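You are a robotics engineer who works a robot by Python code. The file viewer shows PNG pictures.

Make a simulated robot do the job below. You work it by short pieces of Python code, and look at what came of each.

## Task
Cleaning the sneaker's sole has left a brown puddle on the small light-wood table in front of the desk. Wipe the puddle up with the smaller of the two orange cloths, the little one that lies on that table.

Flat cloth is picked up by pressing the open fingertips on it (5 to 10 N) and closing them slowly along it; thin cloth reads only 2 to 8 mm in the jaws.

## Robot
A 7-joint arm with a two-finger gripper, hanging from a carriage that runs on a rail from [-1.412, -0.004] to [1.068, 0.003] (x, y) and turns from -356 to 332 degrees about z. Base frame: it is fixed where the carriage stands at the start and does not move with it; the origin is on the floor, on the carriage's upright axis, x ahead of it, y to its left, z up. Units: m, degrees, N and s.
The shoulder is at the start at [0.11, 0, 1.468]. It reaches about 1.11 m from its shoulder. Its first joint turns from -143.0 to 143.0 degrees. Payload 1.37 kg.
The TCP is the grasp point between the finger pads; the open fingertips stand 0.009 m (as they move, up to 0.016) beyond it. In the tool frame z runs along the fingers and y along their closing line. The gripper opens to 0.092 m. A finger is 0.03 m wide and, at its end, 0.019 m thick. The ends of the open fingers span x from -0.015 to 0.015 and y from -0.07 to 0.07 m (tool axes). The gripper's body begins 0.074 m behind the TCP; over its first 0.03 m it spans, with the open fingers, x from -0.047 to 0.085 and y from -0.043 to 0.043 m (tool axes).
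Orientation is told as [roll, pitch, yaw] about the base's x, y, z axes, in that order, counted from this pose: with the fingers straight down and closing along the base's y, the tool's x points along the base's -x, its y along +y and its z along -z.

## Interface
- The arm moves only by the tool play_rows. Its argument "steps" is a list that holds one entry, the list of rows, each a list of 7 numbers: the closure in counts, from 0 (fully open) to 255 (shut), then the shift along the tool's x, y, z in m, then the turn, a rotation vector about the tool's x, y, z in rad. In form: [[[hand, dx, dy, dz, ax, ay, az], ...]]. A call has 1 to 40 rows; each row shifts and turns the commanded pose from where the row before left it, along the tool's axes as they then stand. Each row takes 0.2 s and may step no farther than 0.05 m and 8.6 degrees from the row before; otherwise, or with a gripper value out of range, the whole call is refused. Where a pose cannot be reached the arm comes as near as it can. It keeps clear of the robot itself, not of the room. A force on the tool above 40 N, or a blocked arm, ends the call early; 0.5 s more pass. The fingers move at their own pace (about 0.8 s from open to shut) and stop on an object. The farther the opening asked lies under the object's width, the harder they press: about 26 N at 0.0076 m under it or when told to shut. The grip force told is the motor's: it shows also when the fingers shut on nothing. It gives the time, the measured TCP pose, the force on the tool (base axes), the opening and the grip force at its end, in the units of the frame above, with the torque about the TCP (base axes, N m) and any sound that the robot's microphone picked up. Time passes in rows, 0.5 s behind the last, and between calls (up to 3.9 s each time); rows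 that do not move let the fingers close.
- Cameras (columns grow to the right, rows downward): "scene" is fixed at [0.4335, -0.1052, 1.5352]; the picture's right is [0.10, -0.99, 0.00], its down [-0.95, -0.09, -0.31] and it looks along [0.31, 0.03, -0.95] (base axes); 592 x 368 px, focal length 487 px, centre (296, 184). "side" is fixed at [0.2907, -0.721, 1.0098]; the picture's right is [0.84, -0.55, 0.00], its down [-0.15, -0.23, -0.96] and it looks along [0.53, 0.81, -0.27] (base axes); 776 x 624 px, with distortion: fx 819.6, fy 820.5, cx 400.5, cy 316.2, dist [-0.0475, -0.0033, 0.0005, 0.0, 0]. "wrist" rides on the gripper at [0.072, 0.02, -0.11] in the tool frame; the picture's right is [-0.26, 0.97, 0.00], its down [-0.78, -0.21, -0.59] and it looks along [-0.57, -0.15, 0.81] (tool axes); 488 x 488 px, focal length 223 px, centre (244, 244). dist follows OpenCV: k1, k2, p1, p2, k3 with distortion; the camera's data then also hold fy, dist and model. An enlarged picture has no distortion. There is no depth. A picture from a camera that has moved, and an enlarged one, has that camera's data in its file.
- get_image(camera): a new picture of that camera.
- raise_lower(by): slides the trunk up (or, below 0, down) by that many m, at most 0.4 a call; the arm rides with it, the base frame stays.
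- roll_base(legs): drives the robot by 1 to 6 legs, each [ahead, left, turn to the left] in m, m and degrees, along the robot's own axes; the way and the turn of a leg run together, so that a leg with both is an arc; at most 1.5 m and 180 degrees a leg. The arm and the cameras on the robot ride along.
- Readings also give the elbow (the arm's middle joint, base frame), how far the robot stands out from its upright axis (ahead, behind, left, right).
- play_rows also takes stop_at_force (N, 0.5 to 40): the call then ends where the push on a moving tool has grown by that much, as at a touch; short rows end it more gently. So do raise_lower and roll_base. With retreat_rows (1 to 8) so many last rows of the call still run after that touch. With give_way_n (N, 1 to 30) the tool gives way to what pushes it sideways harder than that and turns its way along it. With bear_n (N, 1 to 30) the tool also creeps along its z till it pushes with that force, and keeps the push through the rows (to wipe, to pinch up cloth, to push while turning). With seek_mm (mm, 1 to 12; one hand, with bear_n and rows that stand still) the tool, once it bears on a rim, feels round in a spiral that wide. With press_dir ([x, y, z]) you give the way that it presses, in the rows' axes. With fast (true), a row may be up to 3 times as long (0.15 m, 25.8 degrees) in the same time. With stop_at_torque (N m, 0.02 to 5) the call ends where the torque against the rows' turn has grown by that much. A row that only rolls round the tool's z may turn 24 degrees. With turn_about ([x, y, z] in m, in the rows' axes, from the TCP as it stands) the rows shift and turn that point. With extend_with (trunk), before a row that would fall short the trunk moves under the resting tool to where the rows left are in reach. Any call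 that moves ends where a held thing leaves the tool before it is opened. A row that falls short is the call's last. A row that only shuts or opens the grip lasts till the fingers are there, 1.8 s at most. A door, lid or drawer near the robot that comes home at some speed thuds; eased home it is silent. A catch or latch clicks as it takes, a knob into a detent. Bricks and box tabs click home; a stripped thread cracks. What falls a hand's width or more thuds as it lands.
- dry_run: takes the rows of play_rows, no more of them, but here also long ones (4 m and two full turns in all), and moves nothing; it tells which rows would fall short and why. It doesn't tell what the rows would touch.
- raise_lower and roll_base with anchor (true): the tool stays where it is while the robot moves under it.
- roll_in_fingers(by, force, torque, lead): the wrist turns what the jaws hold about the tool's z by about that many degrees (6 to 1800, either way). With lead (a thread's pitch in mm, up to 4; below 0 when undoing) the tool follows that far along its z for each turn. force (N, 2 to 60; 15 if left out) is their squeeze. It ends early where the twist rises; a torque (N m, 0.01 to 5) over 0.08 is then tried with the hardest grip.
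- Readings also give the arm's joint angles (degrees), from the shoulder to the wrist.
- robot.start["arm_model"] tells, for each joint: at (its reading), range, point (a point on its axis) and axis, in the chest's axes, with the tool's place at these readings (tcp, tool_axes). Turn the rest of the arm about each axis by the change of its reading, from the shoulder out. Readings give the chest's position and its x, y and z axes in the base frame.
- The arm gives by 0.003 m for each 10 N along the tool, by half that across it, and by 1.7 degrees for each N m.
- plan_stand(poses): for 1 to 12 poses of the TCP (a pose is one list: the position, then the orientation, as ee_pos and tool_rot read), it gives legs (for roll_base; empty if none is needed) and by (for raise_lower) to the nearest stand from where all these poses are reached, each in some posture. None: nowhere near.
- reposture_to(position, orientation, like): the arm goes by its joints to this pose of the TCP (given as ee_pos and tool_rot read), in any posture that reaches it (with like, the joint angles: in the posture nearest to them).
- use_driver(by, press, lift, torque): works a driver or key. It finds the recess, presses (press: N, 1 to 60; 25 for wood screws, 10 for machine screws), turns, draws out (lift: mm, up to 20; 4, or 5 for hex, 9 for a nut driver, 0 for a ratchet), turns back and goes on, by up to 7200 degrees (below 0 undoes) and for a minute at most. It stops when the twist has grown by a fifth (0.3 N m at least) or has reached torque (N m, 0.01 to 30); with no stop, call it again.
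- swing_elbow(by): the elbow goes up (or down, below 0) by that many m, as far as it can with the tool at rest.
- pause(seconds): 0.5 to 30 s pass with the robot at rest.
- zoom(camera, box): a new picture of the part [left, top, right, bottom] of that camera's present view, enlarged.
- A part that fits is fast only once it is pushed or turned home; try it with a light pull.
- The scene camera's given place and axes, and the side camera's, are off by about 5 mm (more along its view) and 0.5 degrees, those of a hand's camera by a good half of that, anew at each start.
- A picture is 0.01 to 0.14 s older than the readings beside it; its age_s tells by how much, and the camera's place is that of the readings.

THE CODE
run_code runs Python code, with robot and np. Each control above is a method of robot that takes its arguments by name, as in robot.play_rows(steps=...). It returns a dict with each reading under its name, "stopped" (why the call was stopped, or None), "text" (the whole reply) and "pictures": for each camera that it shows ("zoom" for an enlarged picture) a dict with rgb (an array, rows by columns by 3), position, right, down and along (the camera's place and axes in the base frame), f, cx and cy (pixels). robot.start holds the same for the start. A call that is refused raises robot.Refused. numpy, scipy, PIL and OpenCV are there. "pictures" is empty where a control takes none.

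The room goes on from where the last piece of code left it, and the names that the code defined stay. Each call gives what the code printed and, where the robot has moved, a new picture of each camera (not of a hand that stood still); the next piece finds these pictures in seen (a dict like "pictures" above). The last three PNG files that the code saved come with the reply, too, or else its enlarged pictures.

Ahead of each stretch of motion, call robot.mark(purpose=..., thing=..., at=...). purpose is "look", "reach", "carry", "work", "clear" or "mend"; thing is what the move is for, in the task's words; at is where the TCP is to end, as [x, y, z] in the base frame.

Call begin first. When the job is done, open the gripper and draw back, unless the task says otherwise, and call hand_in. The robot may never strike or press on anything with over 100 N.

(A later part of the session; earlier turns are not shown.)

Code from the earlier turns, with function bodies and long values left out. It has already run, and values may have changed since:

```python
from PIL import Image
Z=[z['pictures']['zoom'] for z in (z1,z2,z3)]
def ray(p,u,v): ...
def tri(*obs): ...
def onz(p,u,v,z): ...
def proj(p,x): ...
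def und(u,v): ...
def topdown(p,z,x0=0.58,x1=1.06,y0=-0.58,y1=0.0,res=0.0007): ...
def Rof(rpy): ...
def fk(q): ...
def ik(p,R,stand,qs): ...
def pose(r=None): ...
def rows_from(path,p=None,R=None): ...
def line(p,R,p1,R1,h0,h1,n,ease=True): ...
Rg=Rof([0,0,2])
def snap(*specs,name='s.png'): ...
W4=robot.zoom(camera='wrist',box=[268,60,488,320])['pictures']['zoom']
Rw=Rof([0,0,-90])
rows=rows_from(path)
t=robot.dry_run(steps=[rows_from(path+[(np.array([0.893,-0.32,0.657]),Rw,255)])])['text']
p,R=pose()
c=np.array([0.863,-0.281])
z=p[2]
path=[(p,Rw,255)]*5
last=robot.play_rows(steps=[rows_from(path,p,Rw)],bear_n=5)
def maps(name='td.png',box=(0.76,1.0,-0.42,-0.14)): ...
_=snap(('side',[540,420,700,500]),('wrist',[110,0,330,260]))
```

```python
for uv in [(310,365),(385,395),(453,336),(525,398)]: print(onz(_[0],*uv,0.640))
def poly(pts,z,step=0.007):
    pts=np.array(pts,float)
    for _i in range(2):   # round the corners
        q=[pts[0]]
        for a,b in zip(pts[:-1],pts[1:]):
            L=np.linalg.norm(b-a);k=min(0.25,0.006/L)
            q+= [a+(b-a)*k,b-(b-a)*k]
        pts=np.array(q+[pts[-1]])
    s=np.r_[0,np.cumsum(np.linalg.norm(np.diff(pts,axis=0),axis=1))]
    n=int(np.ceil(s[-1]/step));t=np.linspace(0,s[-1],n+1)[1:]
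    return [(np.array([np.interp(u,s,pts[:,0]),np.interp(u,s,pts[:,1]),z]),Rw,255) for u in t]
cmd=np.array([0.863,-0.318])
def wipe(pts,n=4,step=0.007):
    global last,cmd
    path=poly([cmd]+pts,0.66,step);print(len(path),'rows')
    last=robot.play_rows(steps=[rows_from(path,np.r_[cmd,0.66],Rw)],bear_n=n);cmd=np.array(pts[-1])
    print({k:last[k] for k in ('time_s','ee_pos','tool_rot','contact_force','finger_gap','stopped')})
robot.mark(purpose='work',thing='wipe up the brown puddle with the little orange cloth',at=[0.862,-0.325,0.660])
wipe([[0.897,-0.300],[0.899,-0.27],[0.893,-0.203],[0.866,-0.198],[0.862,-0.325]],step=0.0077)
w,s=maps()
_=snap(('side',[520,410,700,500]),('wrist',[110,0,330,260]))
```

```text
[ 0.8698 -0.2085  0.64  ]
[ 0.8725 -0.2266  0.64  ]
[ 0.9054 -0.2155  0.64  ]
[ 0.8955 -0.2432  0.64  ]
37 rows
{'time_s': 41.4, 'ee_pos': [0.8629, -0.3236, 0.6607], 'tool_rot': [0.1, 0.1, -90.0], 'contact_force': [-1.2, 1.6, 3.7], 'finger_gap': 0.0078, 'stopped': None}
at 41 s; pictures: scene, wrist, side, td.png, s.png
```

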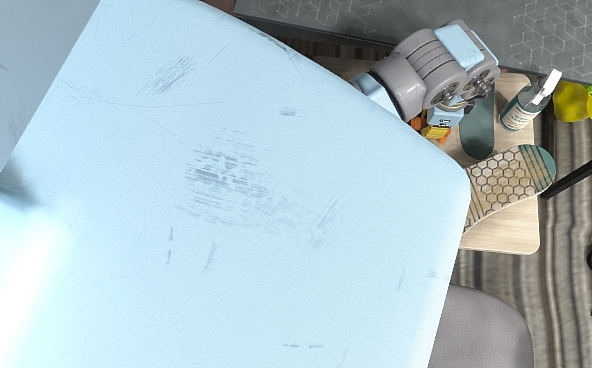

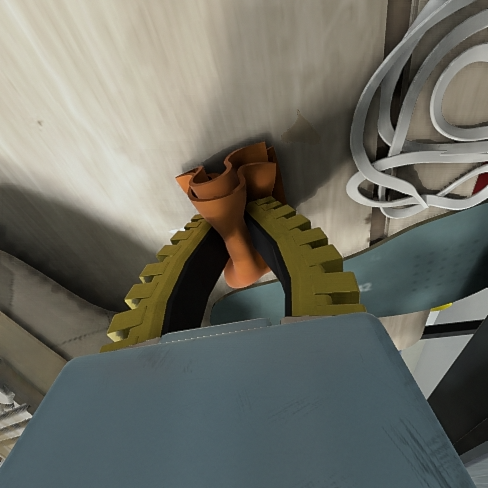

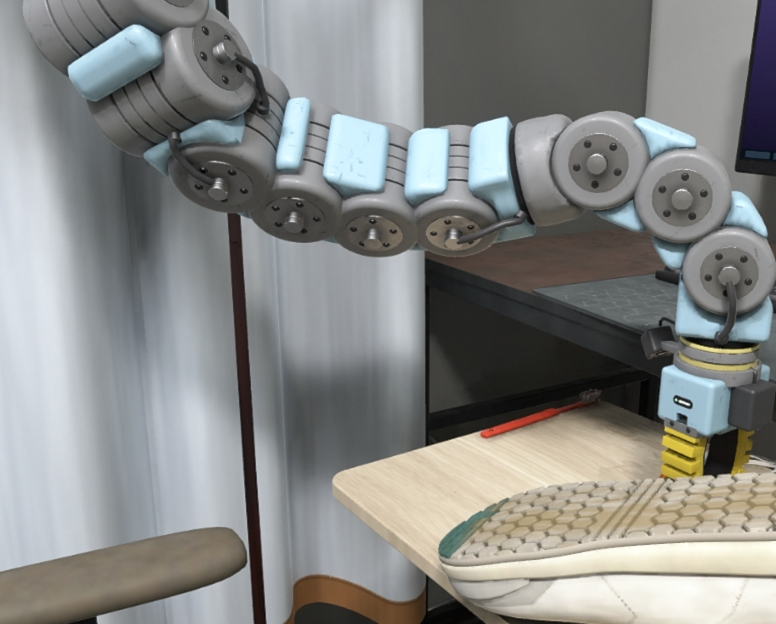

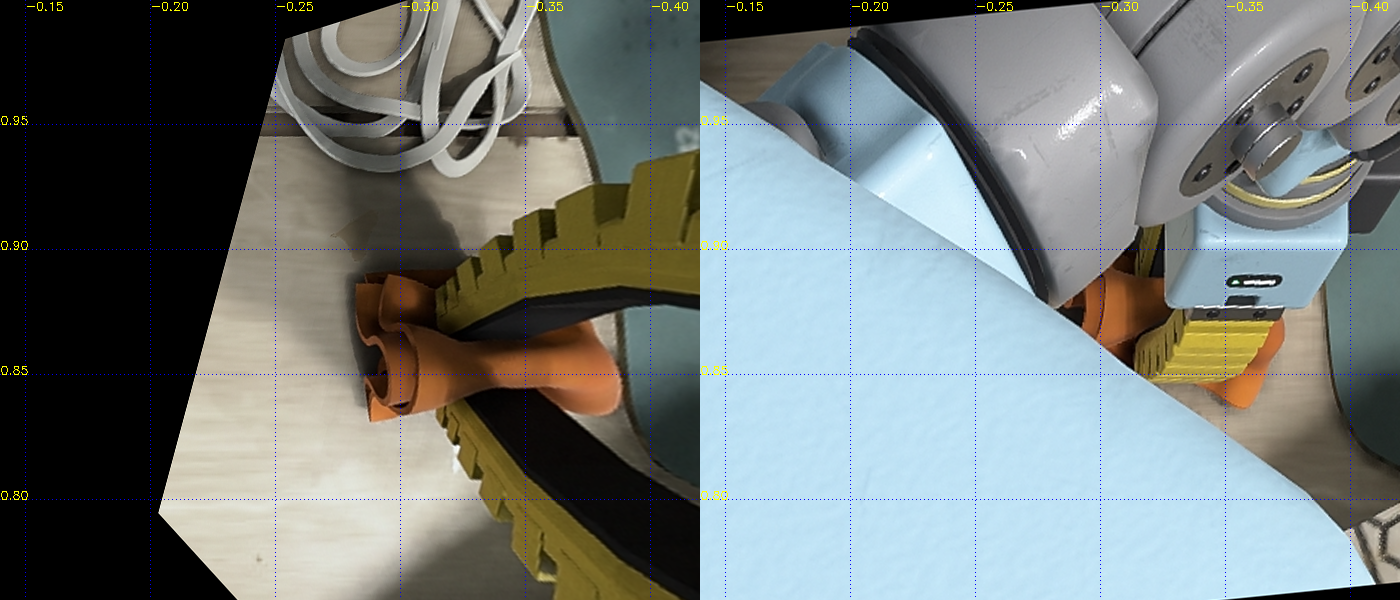

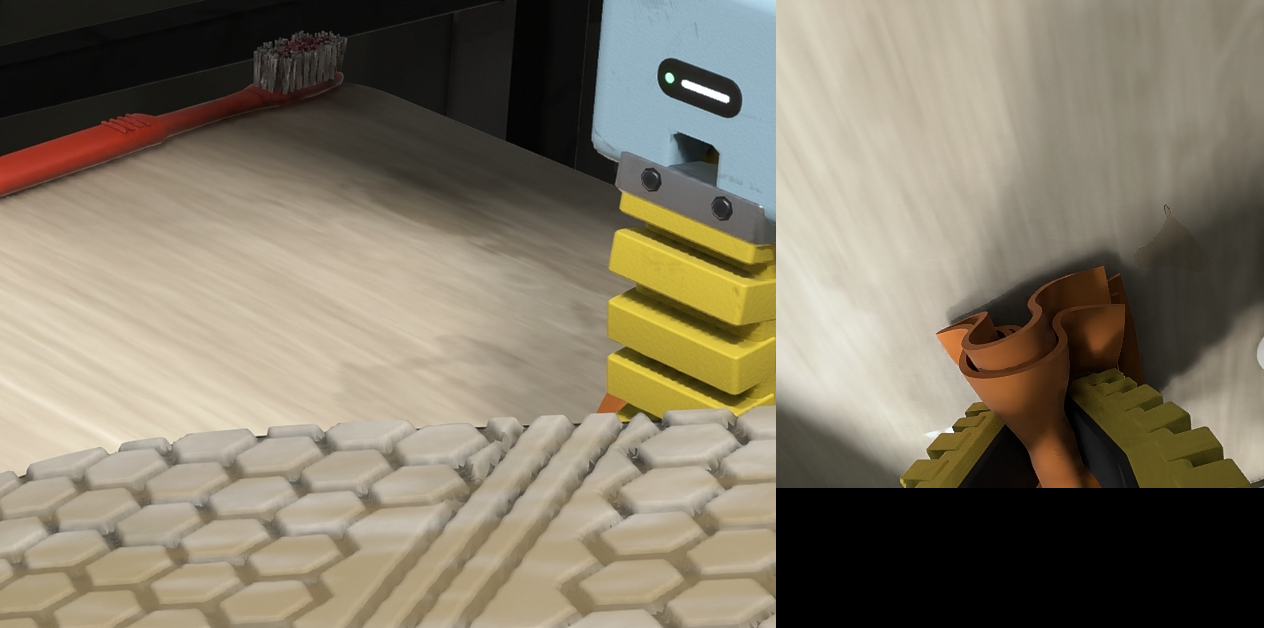

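```python
robot.mark(purpose='work',thing='wipe up the brown puddle with the little orange cloth',at=[0.84,-0.305,0.660])
wipe([[0.876,-0.275],[0.899,-0.262],[0.900,-0.283],[0.87,-0.286],[0.84,-0.305]],n=8,step=0.0045)
w,s=maps()
_=snap(('side',[520,410,700,500]),('wrist',[140,40,440,300]))
```

```text
35 rows
{'time_s': 48.8, 'ee_pos': [0.8428, -0.3053, 0.6606], 'tool_rot': [0.7, 0.0, -90.0], 'contact_force': [1.1, 2.5, 7.0], 'finger_gap': 0.0078, 'stopped': None}
at 49 s; pictures: scene, wrist, side, td.png, s.png
```

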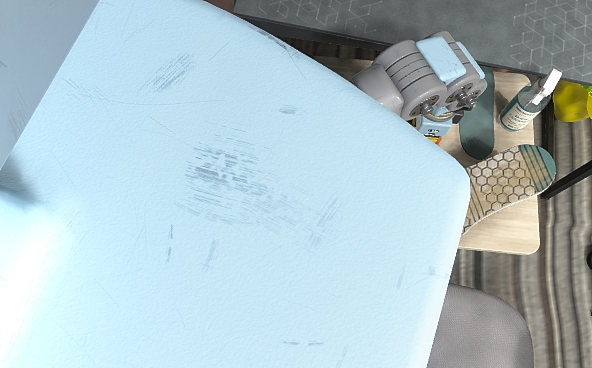

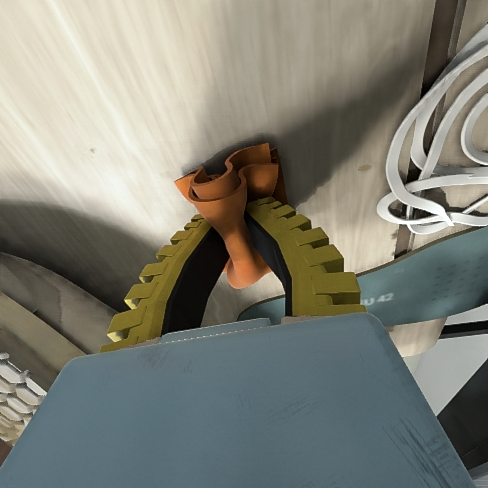

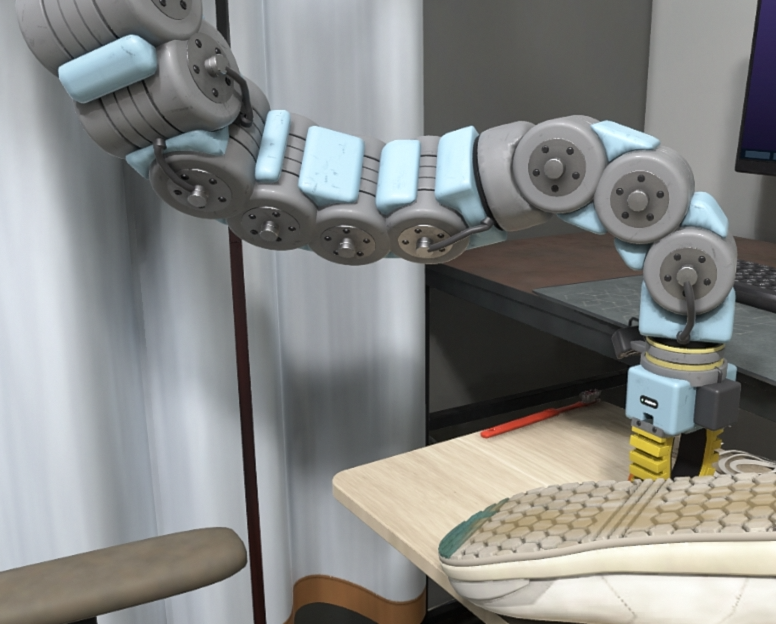

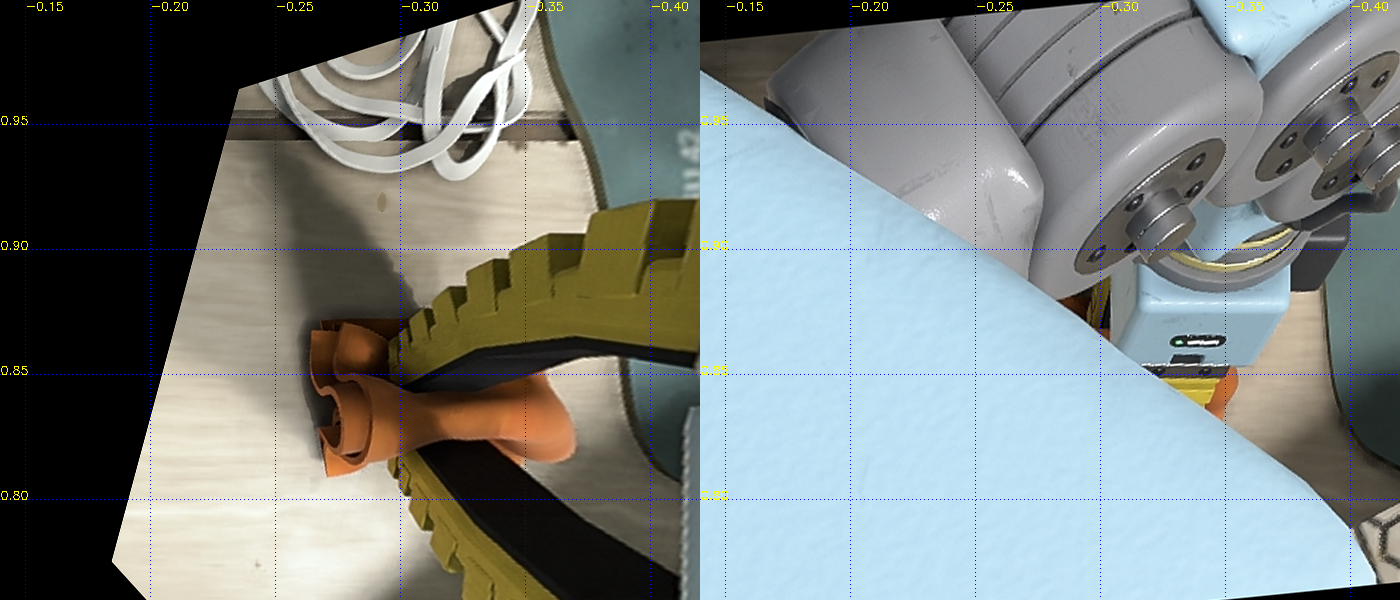

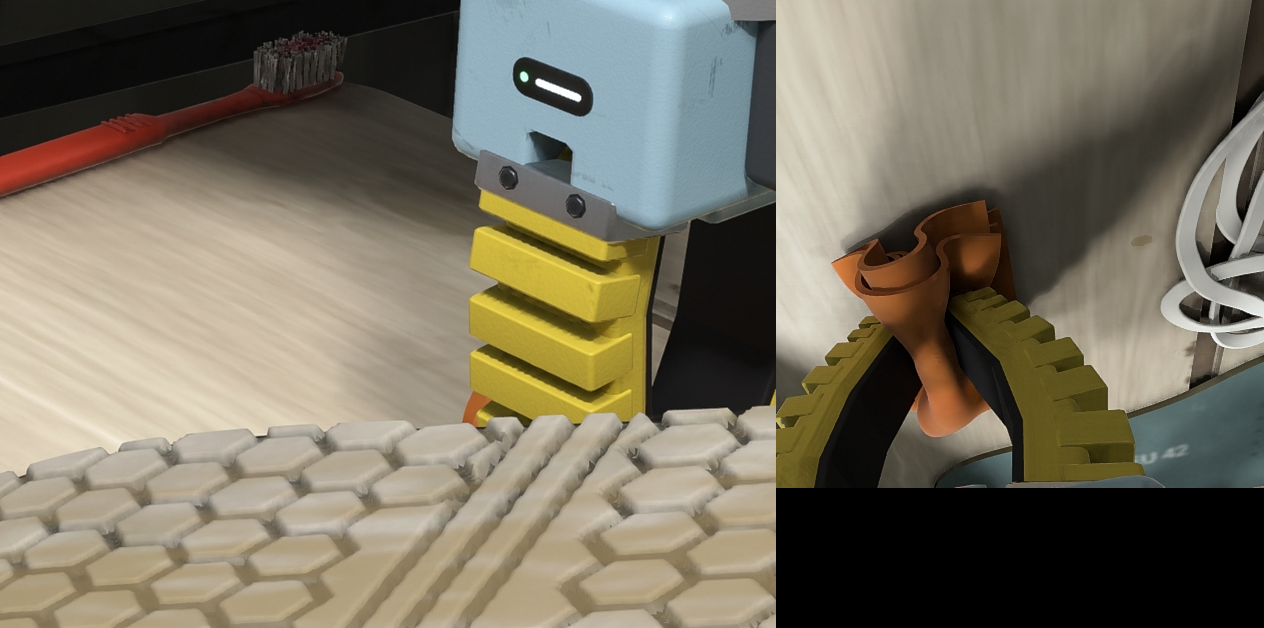

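```python
robot.mark(purpose='work',thing='wipe up the brown puddle with the little orange cloth',at=[0.85,-0.25,0.660])
wipe([[0.885,-0.304],[0.904,-0.299],[0.903,-0.252],[0.85,-0.25]],n=7,step=0.0043)
w,s=maps()
_=snap(('side',[520,410,700,500]),('wrist',[140,40,440,300]))
```

```text
37 rows
{'time_s': 56.6, 'ee_pos': [0.8532, -0.2505, 0.6608], 'tool_rot': [0.7, -0.1, -90.0], 'contact_force': [4.3, -0.2, 6.4], 'finger_gap': 0.0078, 'stopped': None}
at 57 s; pictures: scene, wrist, side, td.png, s.png
```

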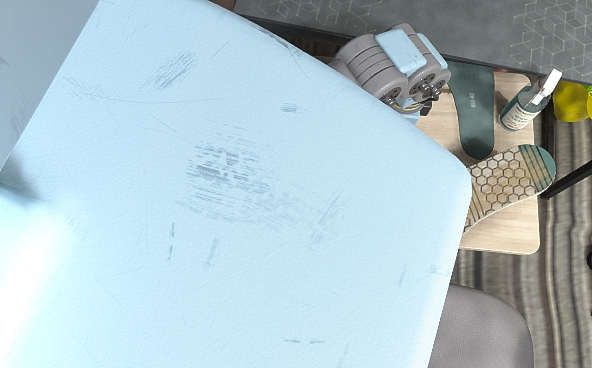

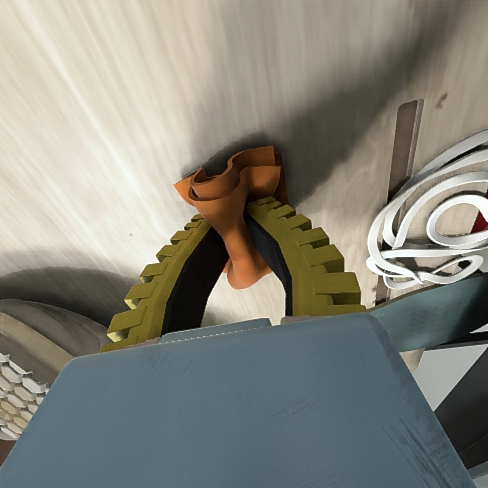

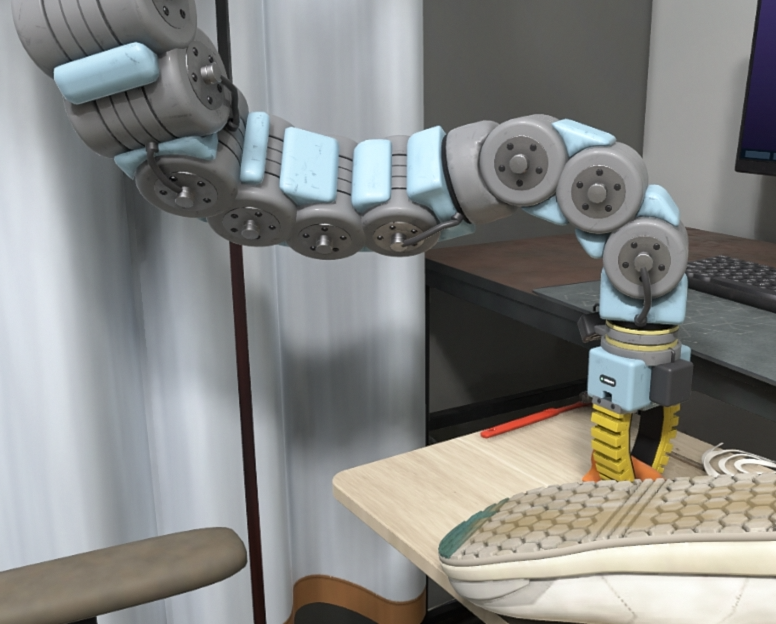

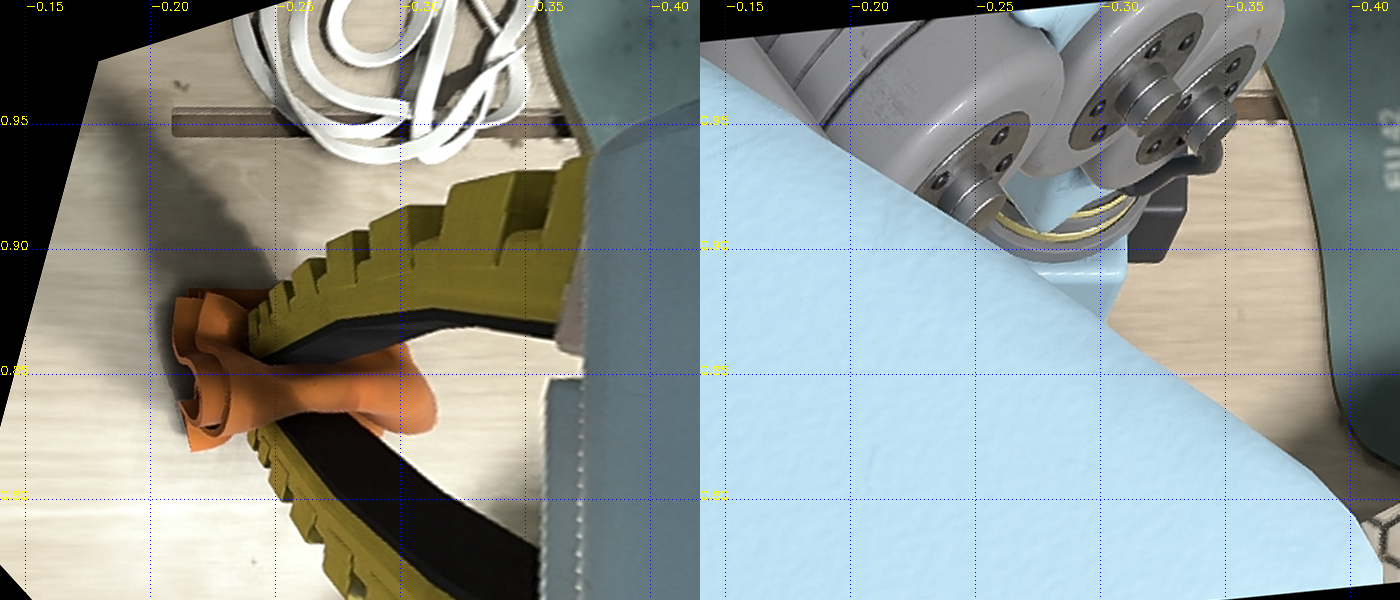

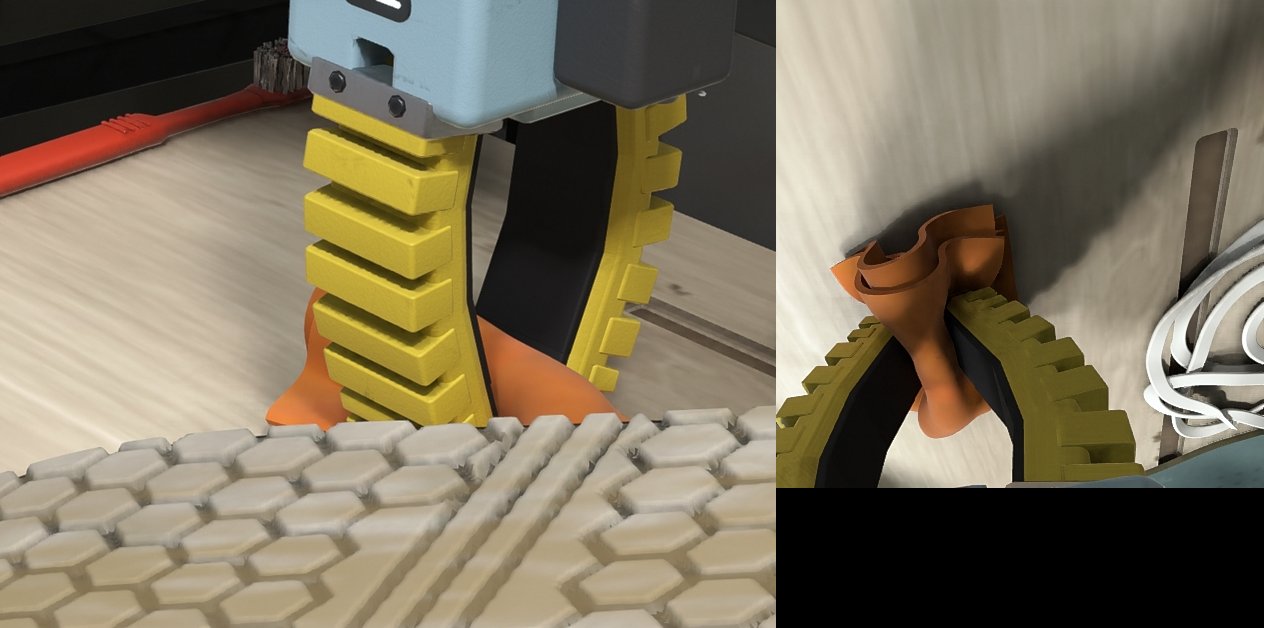

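```python
p,R=pose()
path=line(p,R,p+[0,0,0.03],Rw,255,255,3)
path+=line(path[-1][0],Rw,[0.853,-0.25,0.735],Rof([0,0,-52]),255,255,6)
rows=rows_from(path)
t=robot.dry_run(steps=[rows])['text'];print(t)
if 'every row is in reach' in t:
    robot.mark(purpose='carry',thing='the little orange cloth, back to its place',at=[0.695,-0.138,0.664])
    last=robot.play_rows(steps=[rows]);print(last['text'])
    w,s=maps()
    _=snap(('side',[520,340,740,500]),('wrist',[130,60,400,330]))
```

```text
every row is in reach
time_s: 58.9
ee_pos: [0.8506, -0.2506, 0.7306]
tool_rot: [-0.5, 0.8, -52.1]
contact_force: [-0.1, 0.2, -0.7]
wrist_torque: [0.0, -0.01, -0.01]
finger_gap: 0.0073
grasp_force: 10.4
joint angles: [33.2, 5.6, -29.9, 25.6, -64.5, -37.8, -7.0]
elbow: [0.7399, -0.0583, 0.9673]
joints allow a turn about the tool's z of: [180.0, -160.0]
trunk travel left (down, up): [-0.188, 0.393]
robot x, y, heading: [0.3316, 0.0031, -14.0]
stands out: [0.635, 0.14, 0.148, 0.188]
chest position: [0.3326, -0.0001, 1.2703]
chest axes: [[0.9703, -0.2417, 0.0], [0.2417, 0.9703, -0.0002], [0.0001, 0.0001, 1.0]]
at 59 s; pictures: scene, wrist, side, td.png, s.png
```

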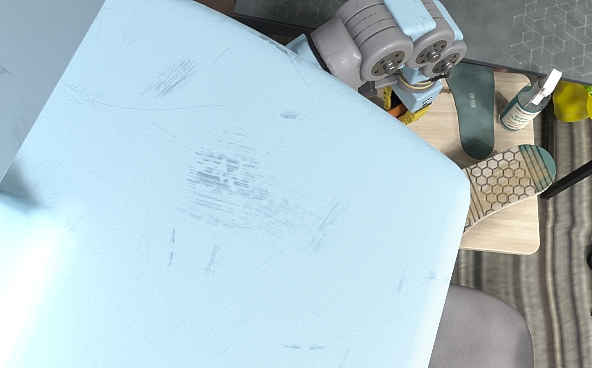

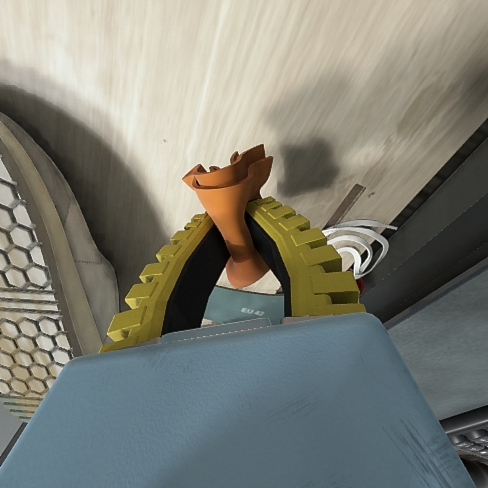

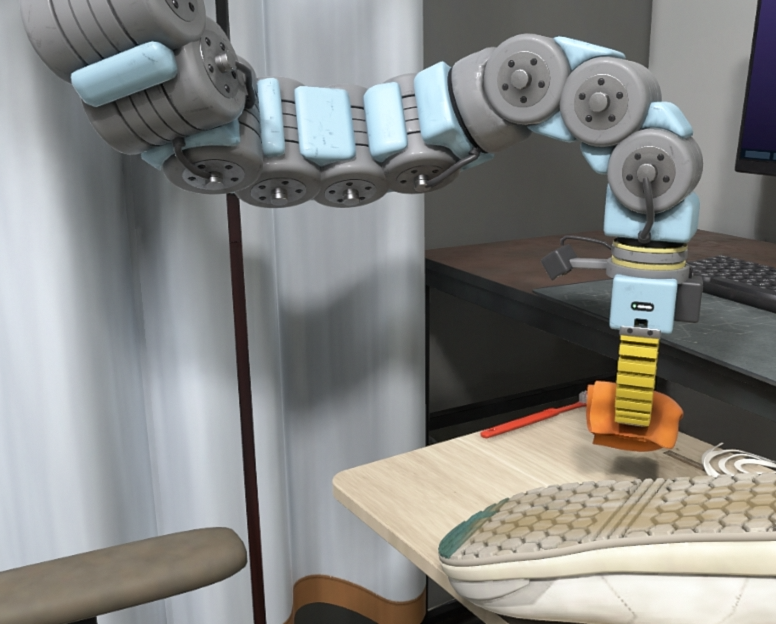

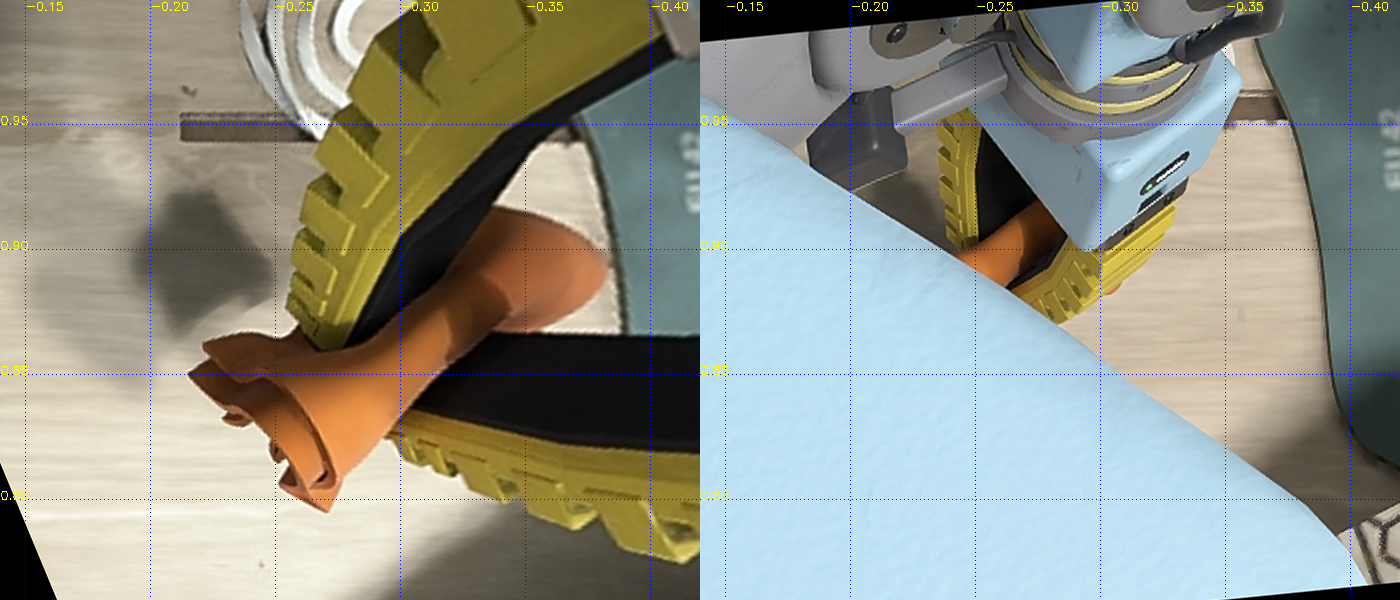

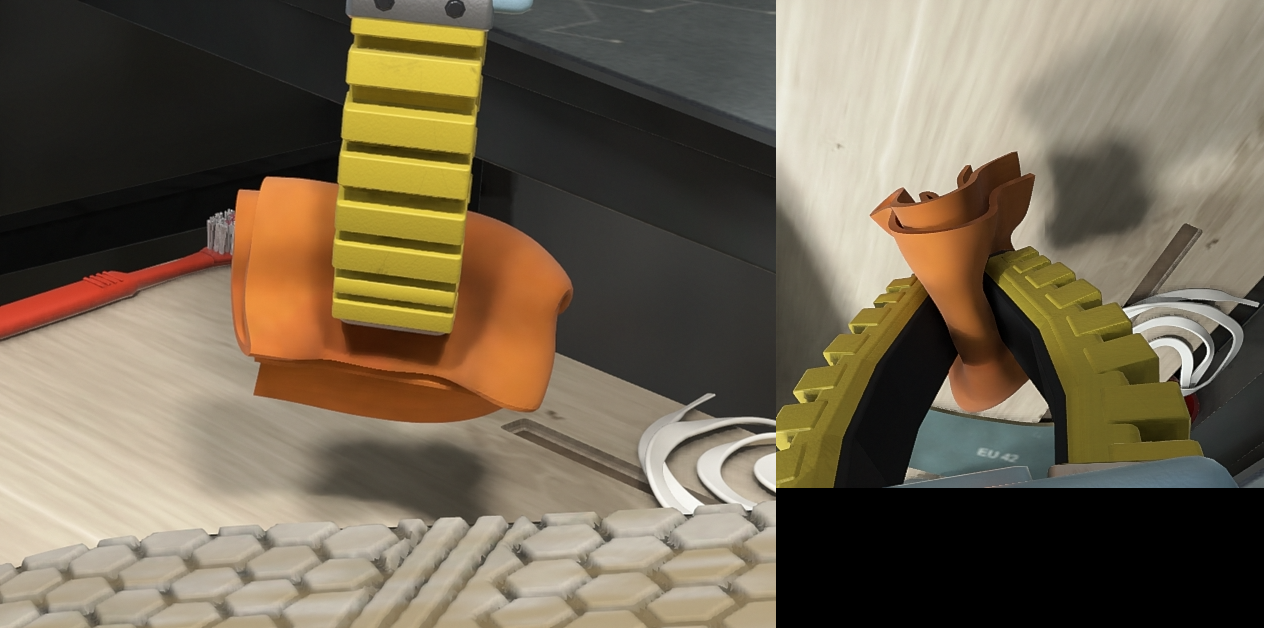

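```python
last=robot.roll_base(legs=[[-0.21,-0.026,14]]);print(last['text'])
E1=robot.zoom(camera='scene',box=[350,50,470,170])['pictures']['zoom']
Image.fromarray(np.hstack([Z[1]['rgb'],E1['rgb']])).save('cmp.png')
E2=robot.zoom(camera='scene',box=[355,90,455,155])['pictures']['zoom']
Image.fromarray(E2['rgb']).resize((1184,736),Image.LANCZOS).save('e2.png')
```

```text
time_s: 60.8
ee_pos: [0.6878, -0.1156, 0.7306]
tool_rot: [-0.5, 0.3, -38.0]
contact_force: [1.3, 0.0, -0.6]
wrist_torque: [0.0, -0.02, -0.06]
finger_gap: 0.0073
grasp_force: 9.8
joint angles: [32.9, 5.4, -30.0, 25.7, -64.5, -37.5, -7.0]
elbow: [0.5321, 0.044, 0.9671]
trunk travel left (down, up): [-0.187, 0.394]
robot x, y, heading: [0.1229, 0.0011, 0.5]
stands out: [0.633, 0.14, 0.15, 0.187]
chest position: [0.1255, 0.0004, 1.271]
chest axes: [[1.0, 0.0033, -0.0001], [-0.0033, 1.0, 0.0], [0.0001, 0.0, 1.0]]
at 61 s; pictures: scene, wrist, side, cmp.png, e2.png
```

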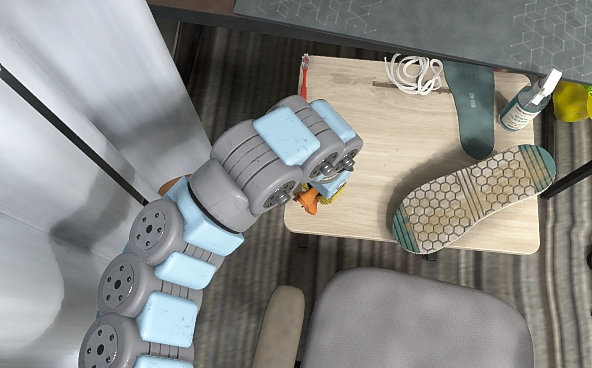

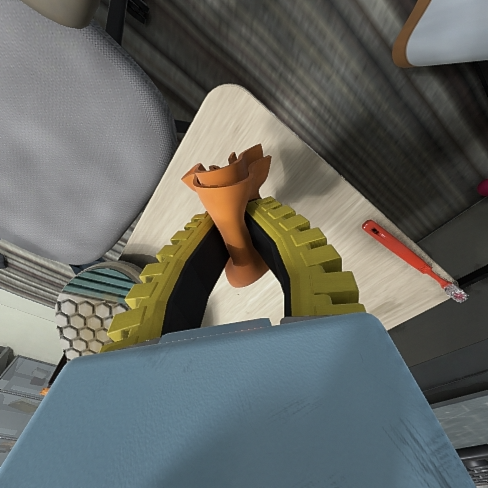

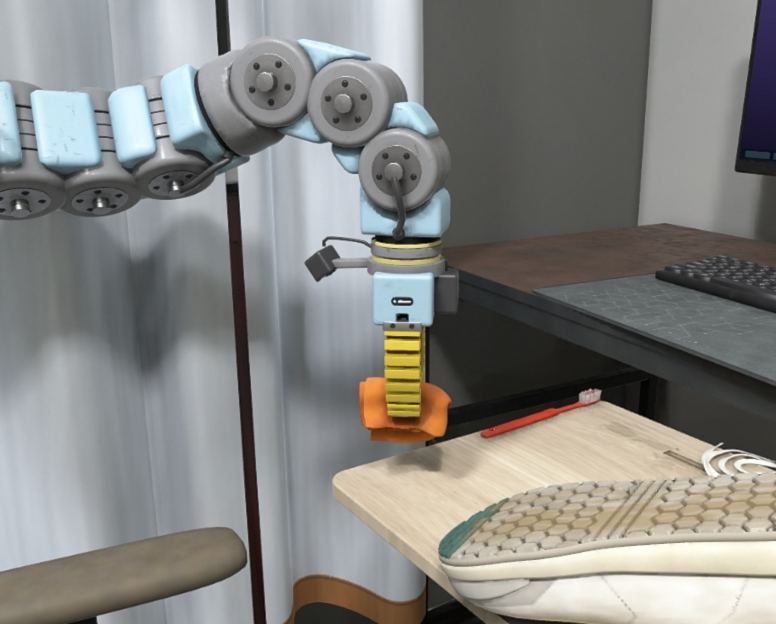

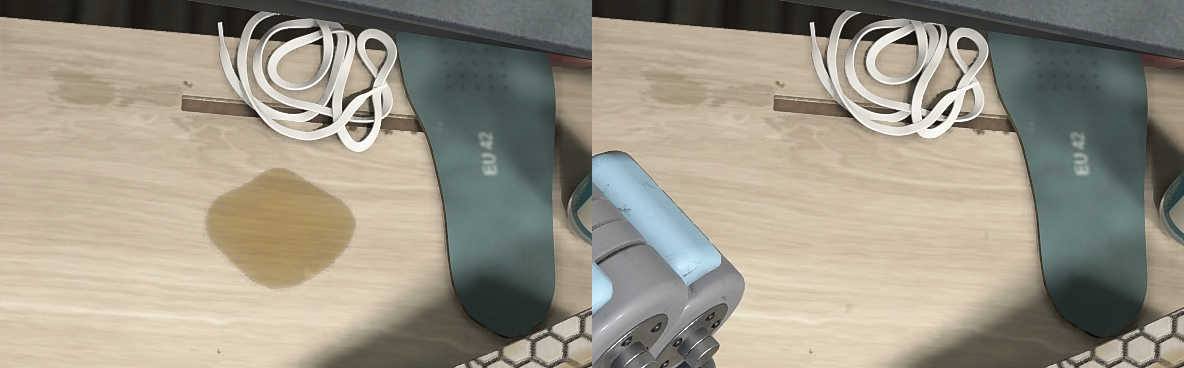

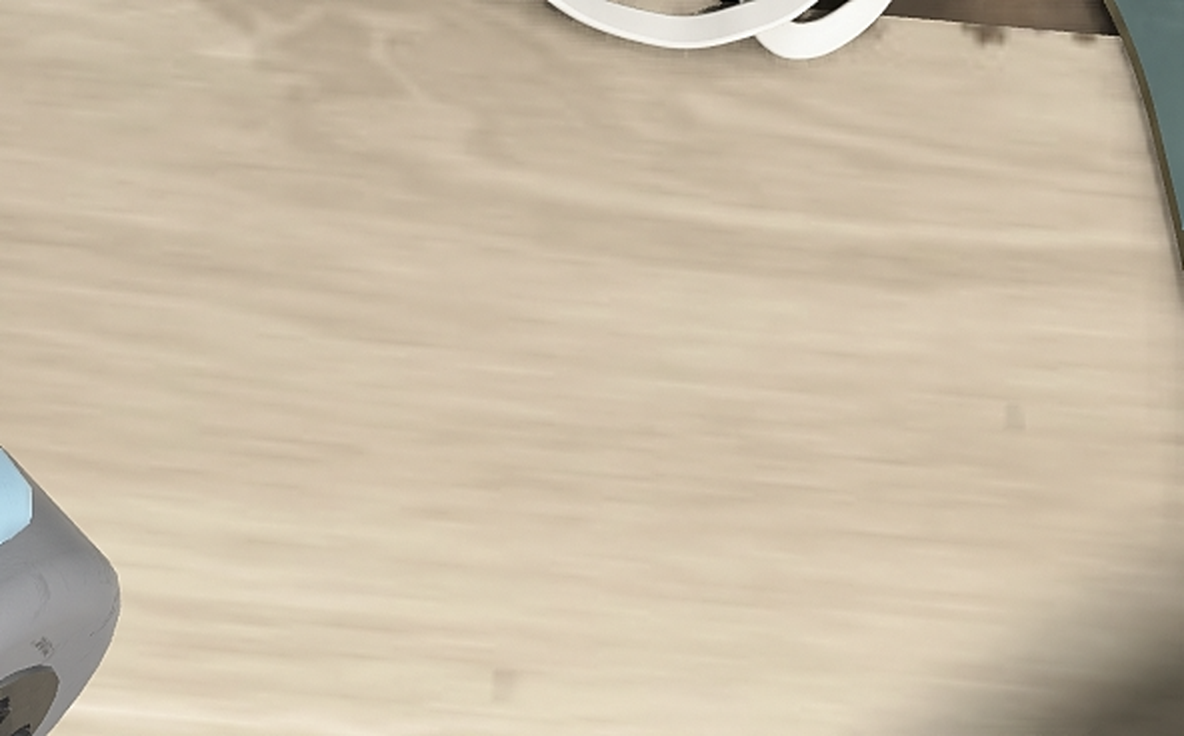

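```python
p,R=pose()
path=line(p,R,[0.692,-0.127,0.686],Rg,255,255,7)
path+=line(path[-1][0],Rg,[0.692,-0.137,0.666],Rg,255,255,4,ease=False)
last=robot.play_rows(steps=[rows_from(path)]);print(last['text'])
if not last['stopped']:
    robot.mark(purpose='clear',thing='the little orange cloth',at=[0.66,-0.12,0.86])
    last=robot.play_rows(steps=[[[float(h),0,0,0,0,0,0] for h in np.linspace(255,85,8).round()[1:]]]);print(last['text'])
_=snap(('side',[320,390,540,560]),('wrist',[120,100,380,340]))
```

```text
time_s: 63.7
ee_pos: [0.6924, -0.1373, 0.6661]
tool_rot: [-0.1, -0.2, 1.9]
contact_force: [0.0, 0.5, 0.8]
wrist_torque: [0.01, 0.01, 0.02]
finger_gap: 0.0076
grasp_force: 10.4
joint angles: [42.6, 4.3, -28.4, 22.4, -56.6, -34.2, -44.0]
elbow: [0.5209, 0.0174, 0.9306]
joints allow a turn about the tool's z of: [210.0, -140.0]
trunk travel left (down, up): [-0.187, 0.394]
robot x, y, heading: [0.1288, 0.0029, 0.2]
stands out: [0.636, 0.14, 0.126, 0.208]
chest position: [0.1251, 0.0005, 1.2714]
chest axes: [[1.0, 0.0036, 0.0001], [-0.0036, 1.0, 0.0], [-0.0001, 0.0, 1.0]]
time_s: 66.3
ee_pos: [0.6922, -0.1381, 0.6647]
tool_rot: [-0.1, -0.2, 1.8]
contact_force: [0.4, 0.2, 0.0]
mean force: [-0.05, -0.09, 0.52]
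wrist_torque: [-0.01, 0.01, -0.03]
finger_gap: 0.0621
grasp_force: 1.9
joint angles: [42.7, 4.3, -28.3, 22.4, -56.4, -34.2, -43.9]
elbow: [0.5209, 0.0174, 0.9306]
joints allow a turn about the tool's z of: [210.0, -140.0]
trunk travel left (down, up): [-0.187, 0.394]
robot x, y, heading: [0.1288, 0.0029, 0.2]
stands out: [0.635, 0.14, 0.126, 0.209]
chest position: [0.1235, 0.0012, 1.2707]
chest axes: [[1.0, 0.0035, 0.0], [-0.0035, 1.0, 0.0], [0.0, 0.0, 1.0]]
at 66 s; pictures: scene, wrist, side, s.png
```

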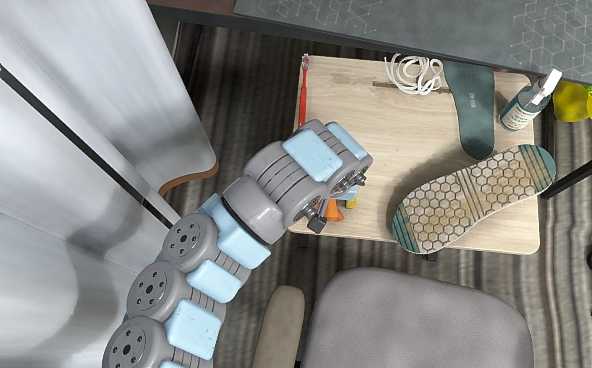

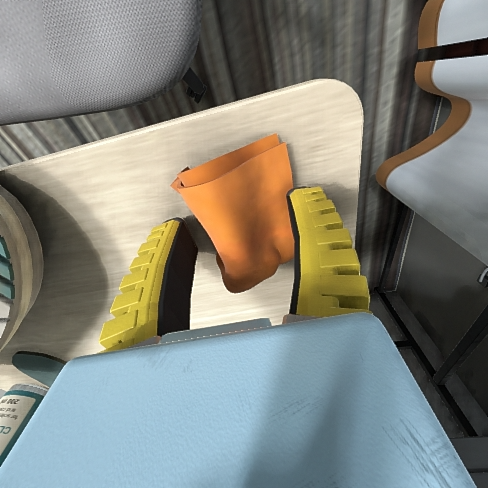

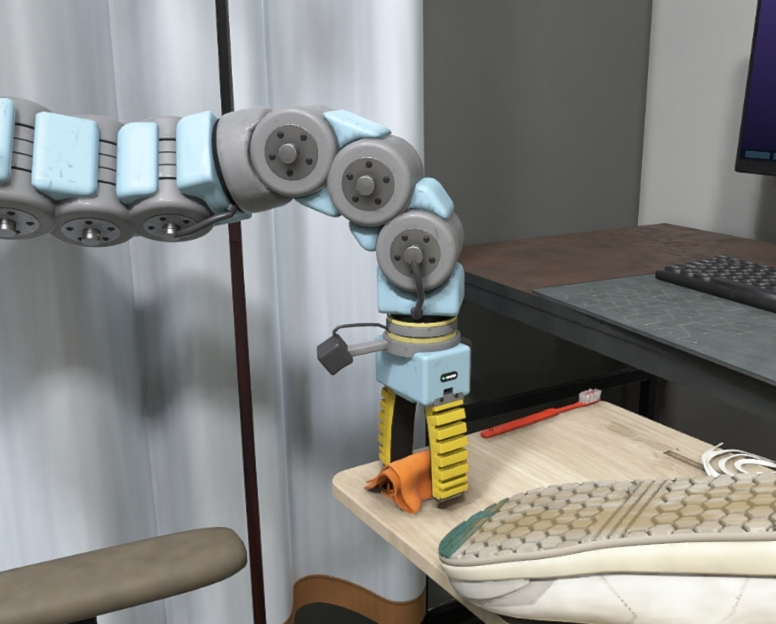

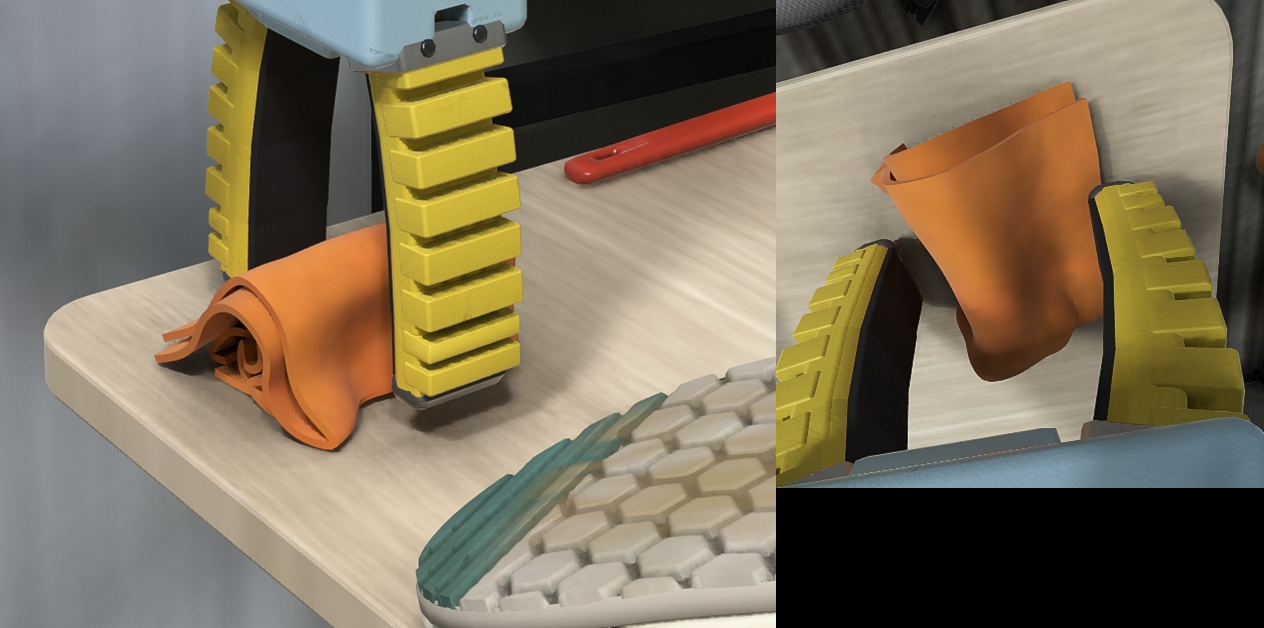

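```python
E3=robot.zoom(camera='scene',box=[350,50,470,170])['pictures']['zoom']
p,R=pose()
path=line(p,R,p+[0,0,0.04],Rg,85,35,3,ease=False)
path+=line(path[-1][0],Rg,[0.685,-0.12,0.74],Rg,35,0,3,ease=False)
robot.mark(purpose='clear',thing='the little orange cloth',at=[0.685,-0.12,0.85])
last=robot.play_rows(steps=[rows_from(path)]);print(last['ee_pos'],last['stopped'])
last=robot.raise_lower(by=0.11);print(last['text'])
E4=robot.zoom(camera='scene',box=[270,30,570,270])['pictures']['zoom']
Image.fromarray(np.vstack([np.hstack([Z[1]['rgb'],E3['rgb']]),np.hstack([Z[0]['rgb'],E4['rgb']])])).save('cmp.png')
_=snap(('side',[320,350,776,560]),('wrist',[110,70,350,330]))
```

```text
[0.6854, -0.121, 0.7403] None
time_s: 70.6
ee_pos: [0.6858, -0.1205, 0.849]
tool_rot: [0.1, 0.0, 2.1]
contact_force: [-0.6, -0.3, 0.2]
wrist_torque: [-0.01, 0.02, 0.04]
finger_gap: 0.0913
grasp_force: 0.0
joint angles: [32.3, 5.6, -29.9, 26.3, -64.9, -38.0, -48.5]
elbow: [0.5278, 0.0423, 1.0835]
trunk travel left (down, up): [-0.297, 0.284]
robot x, y, heading: [0.1288, 0.0029, 0.2]
stands out: [0.63, 0.14, 0.15, 0.194]
chest position: [0.124, 0.0012, 1.3821]
chest axes: [[1.0, 0.0035, 0.0], [-0.0035, 1.0, 0.0], [0.0, 0.0, 1.0]]
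at 71 s; pictures: scene, wrist, side, cmp.png, s.png
```

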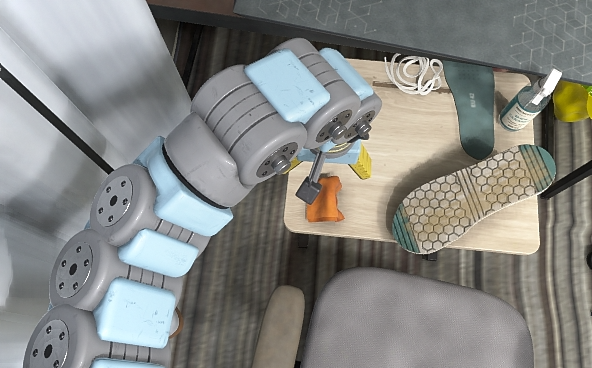

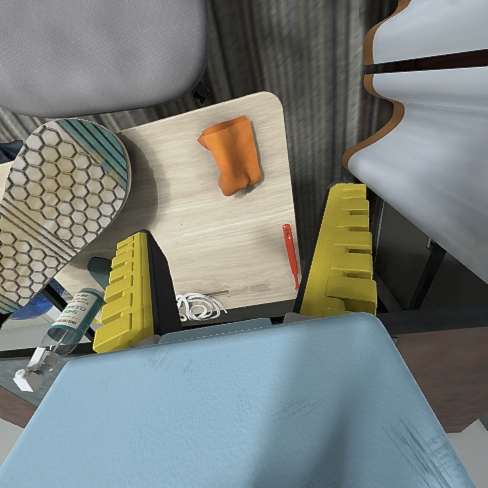

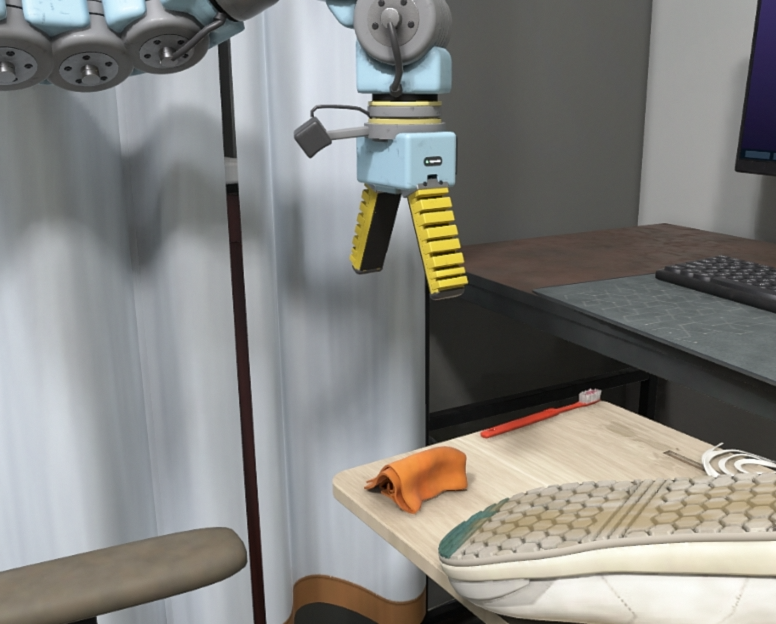

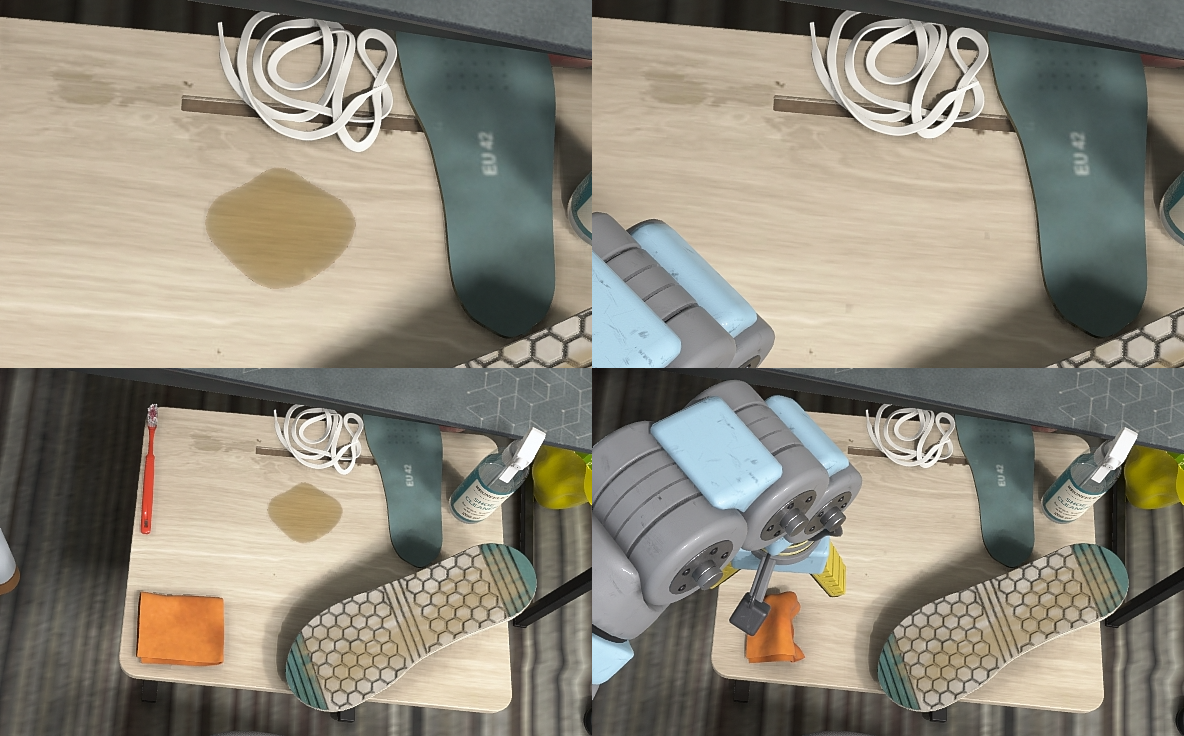

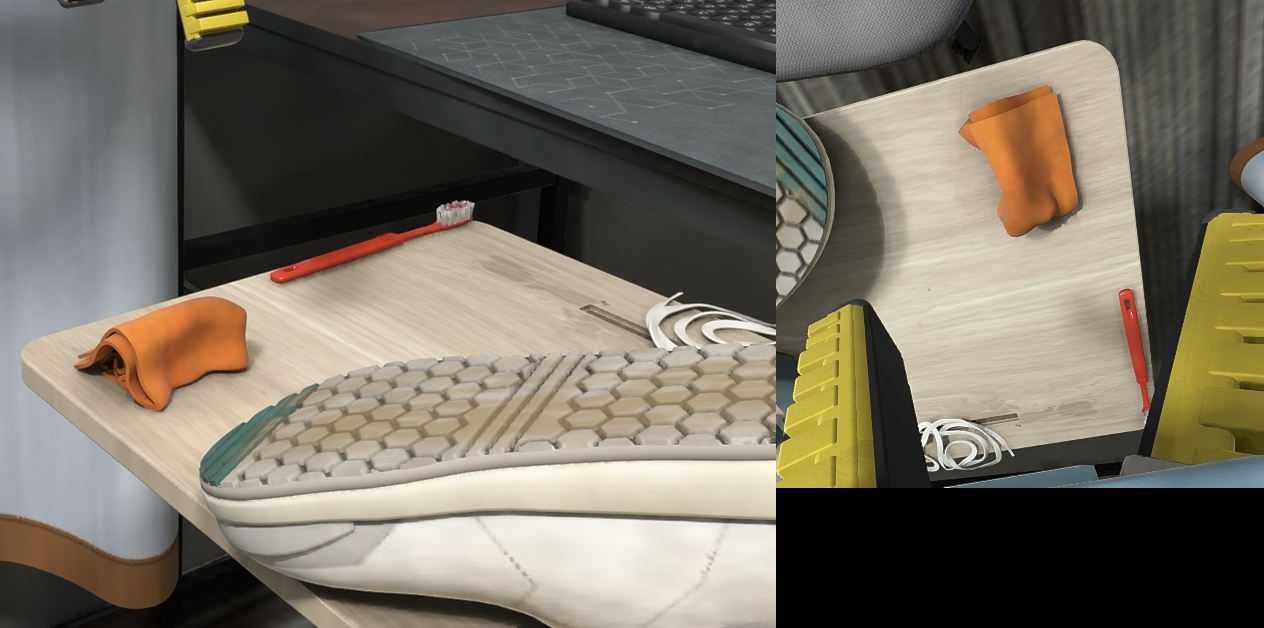

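Request:
hand_in()

```text
Handed in.
```

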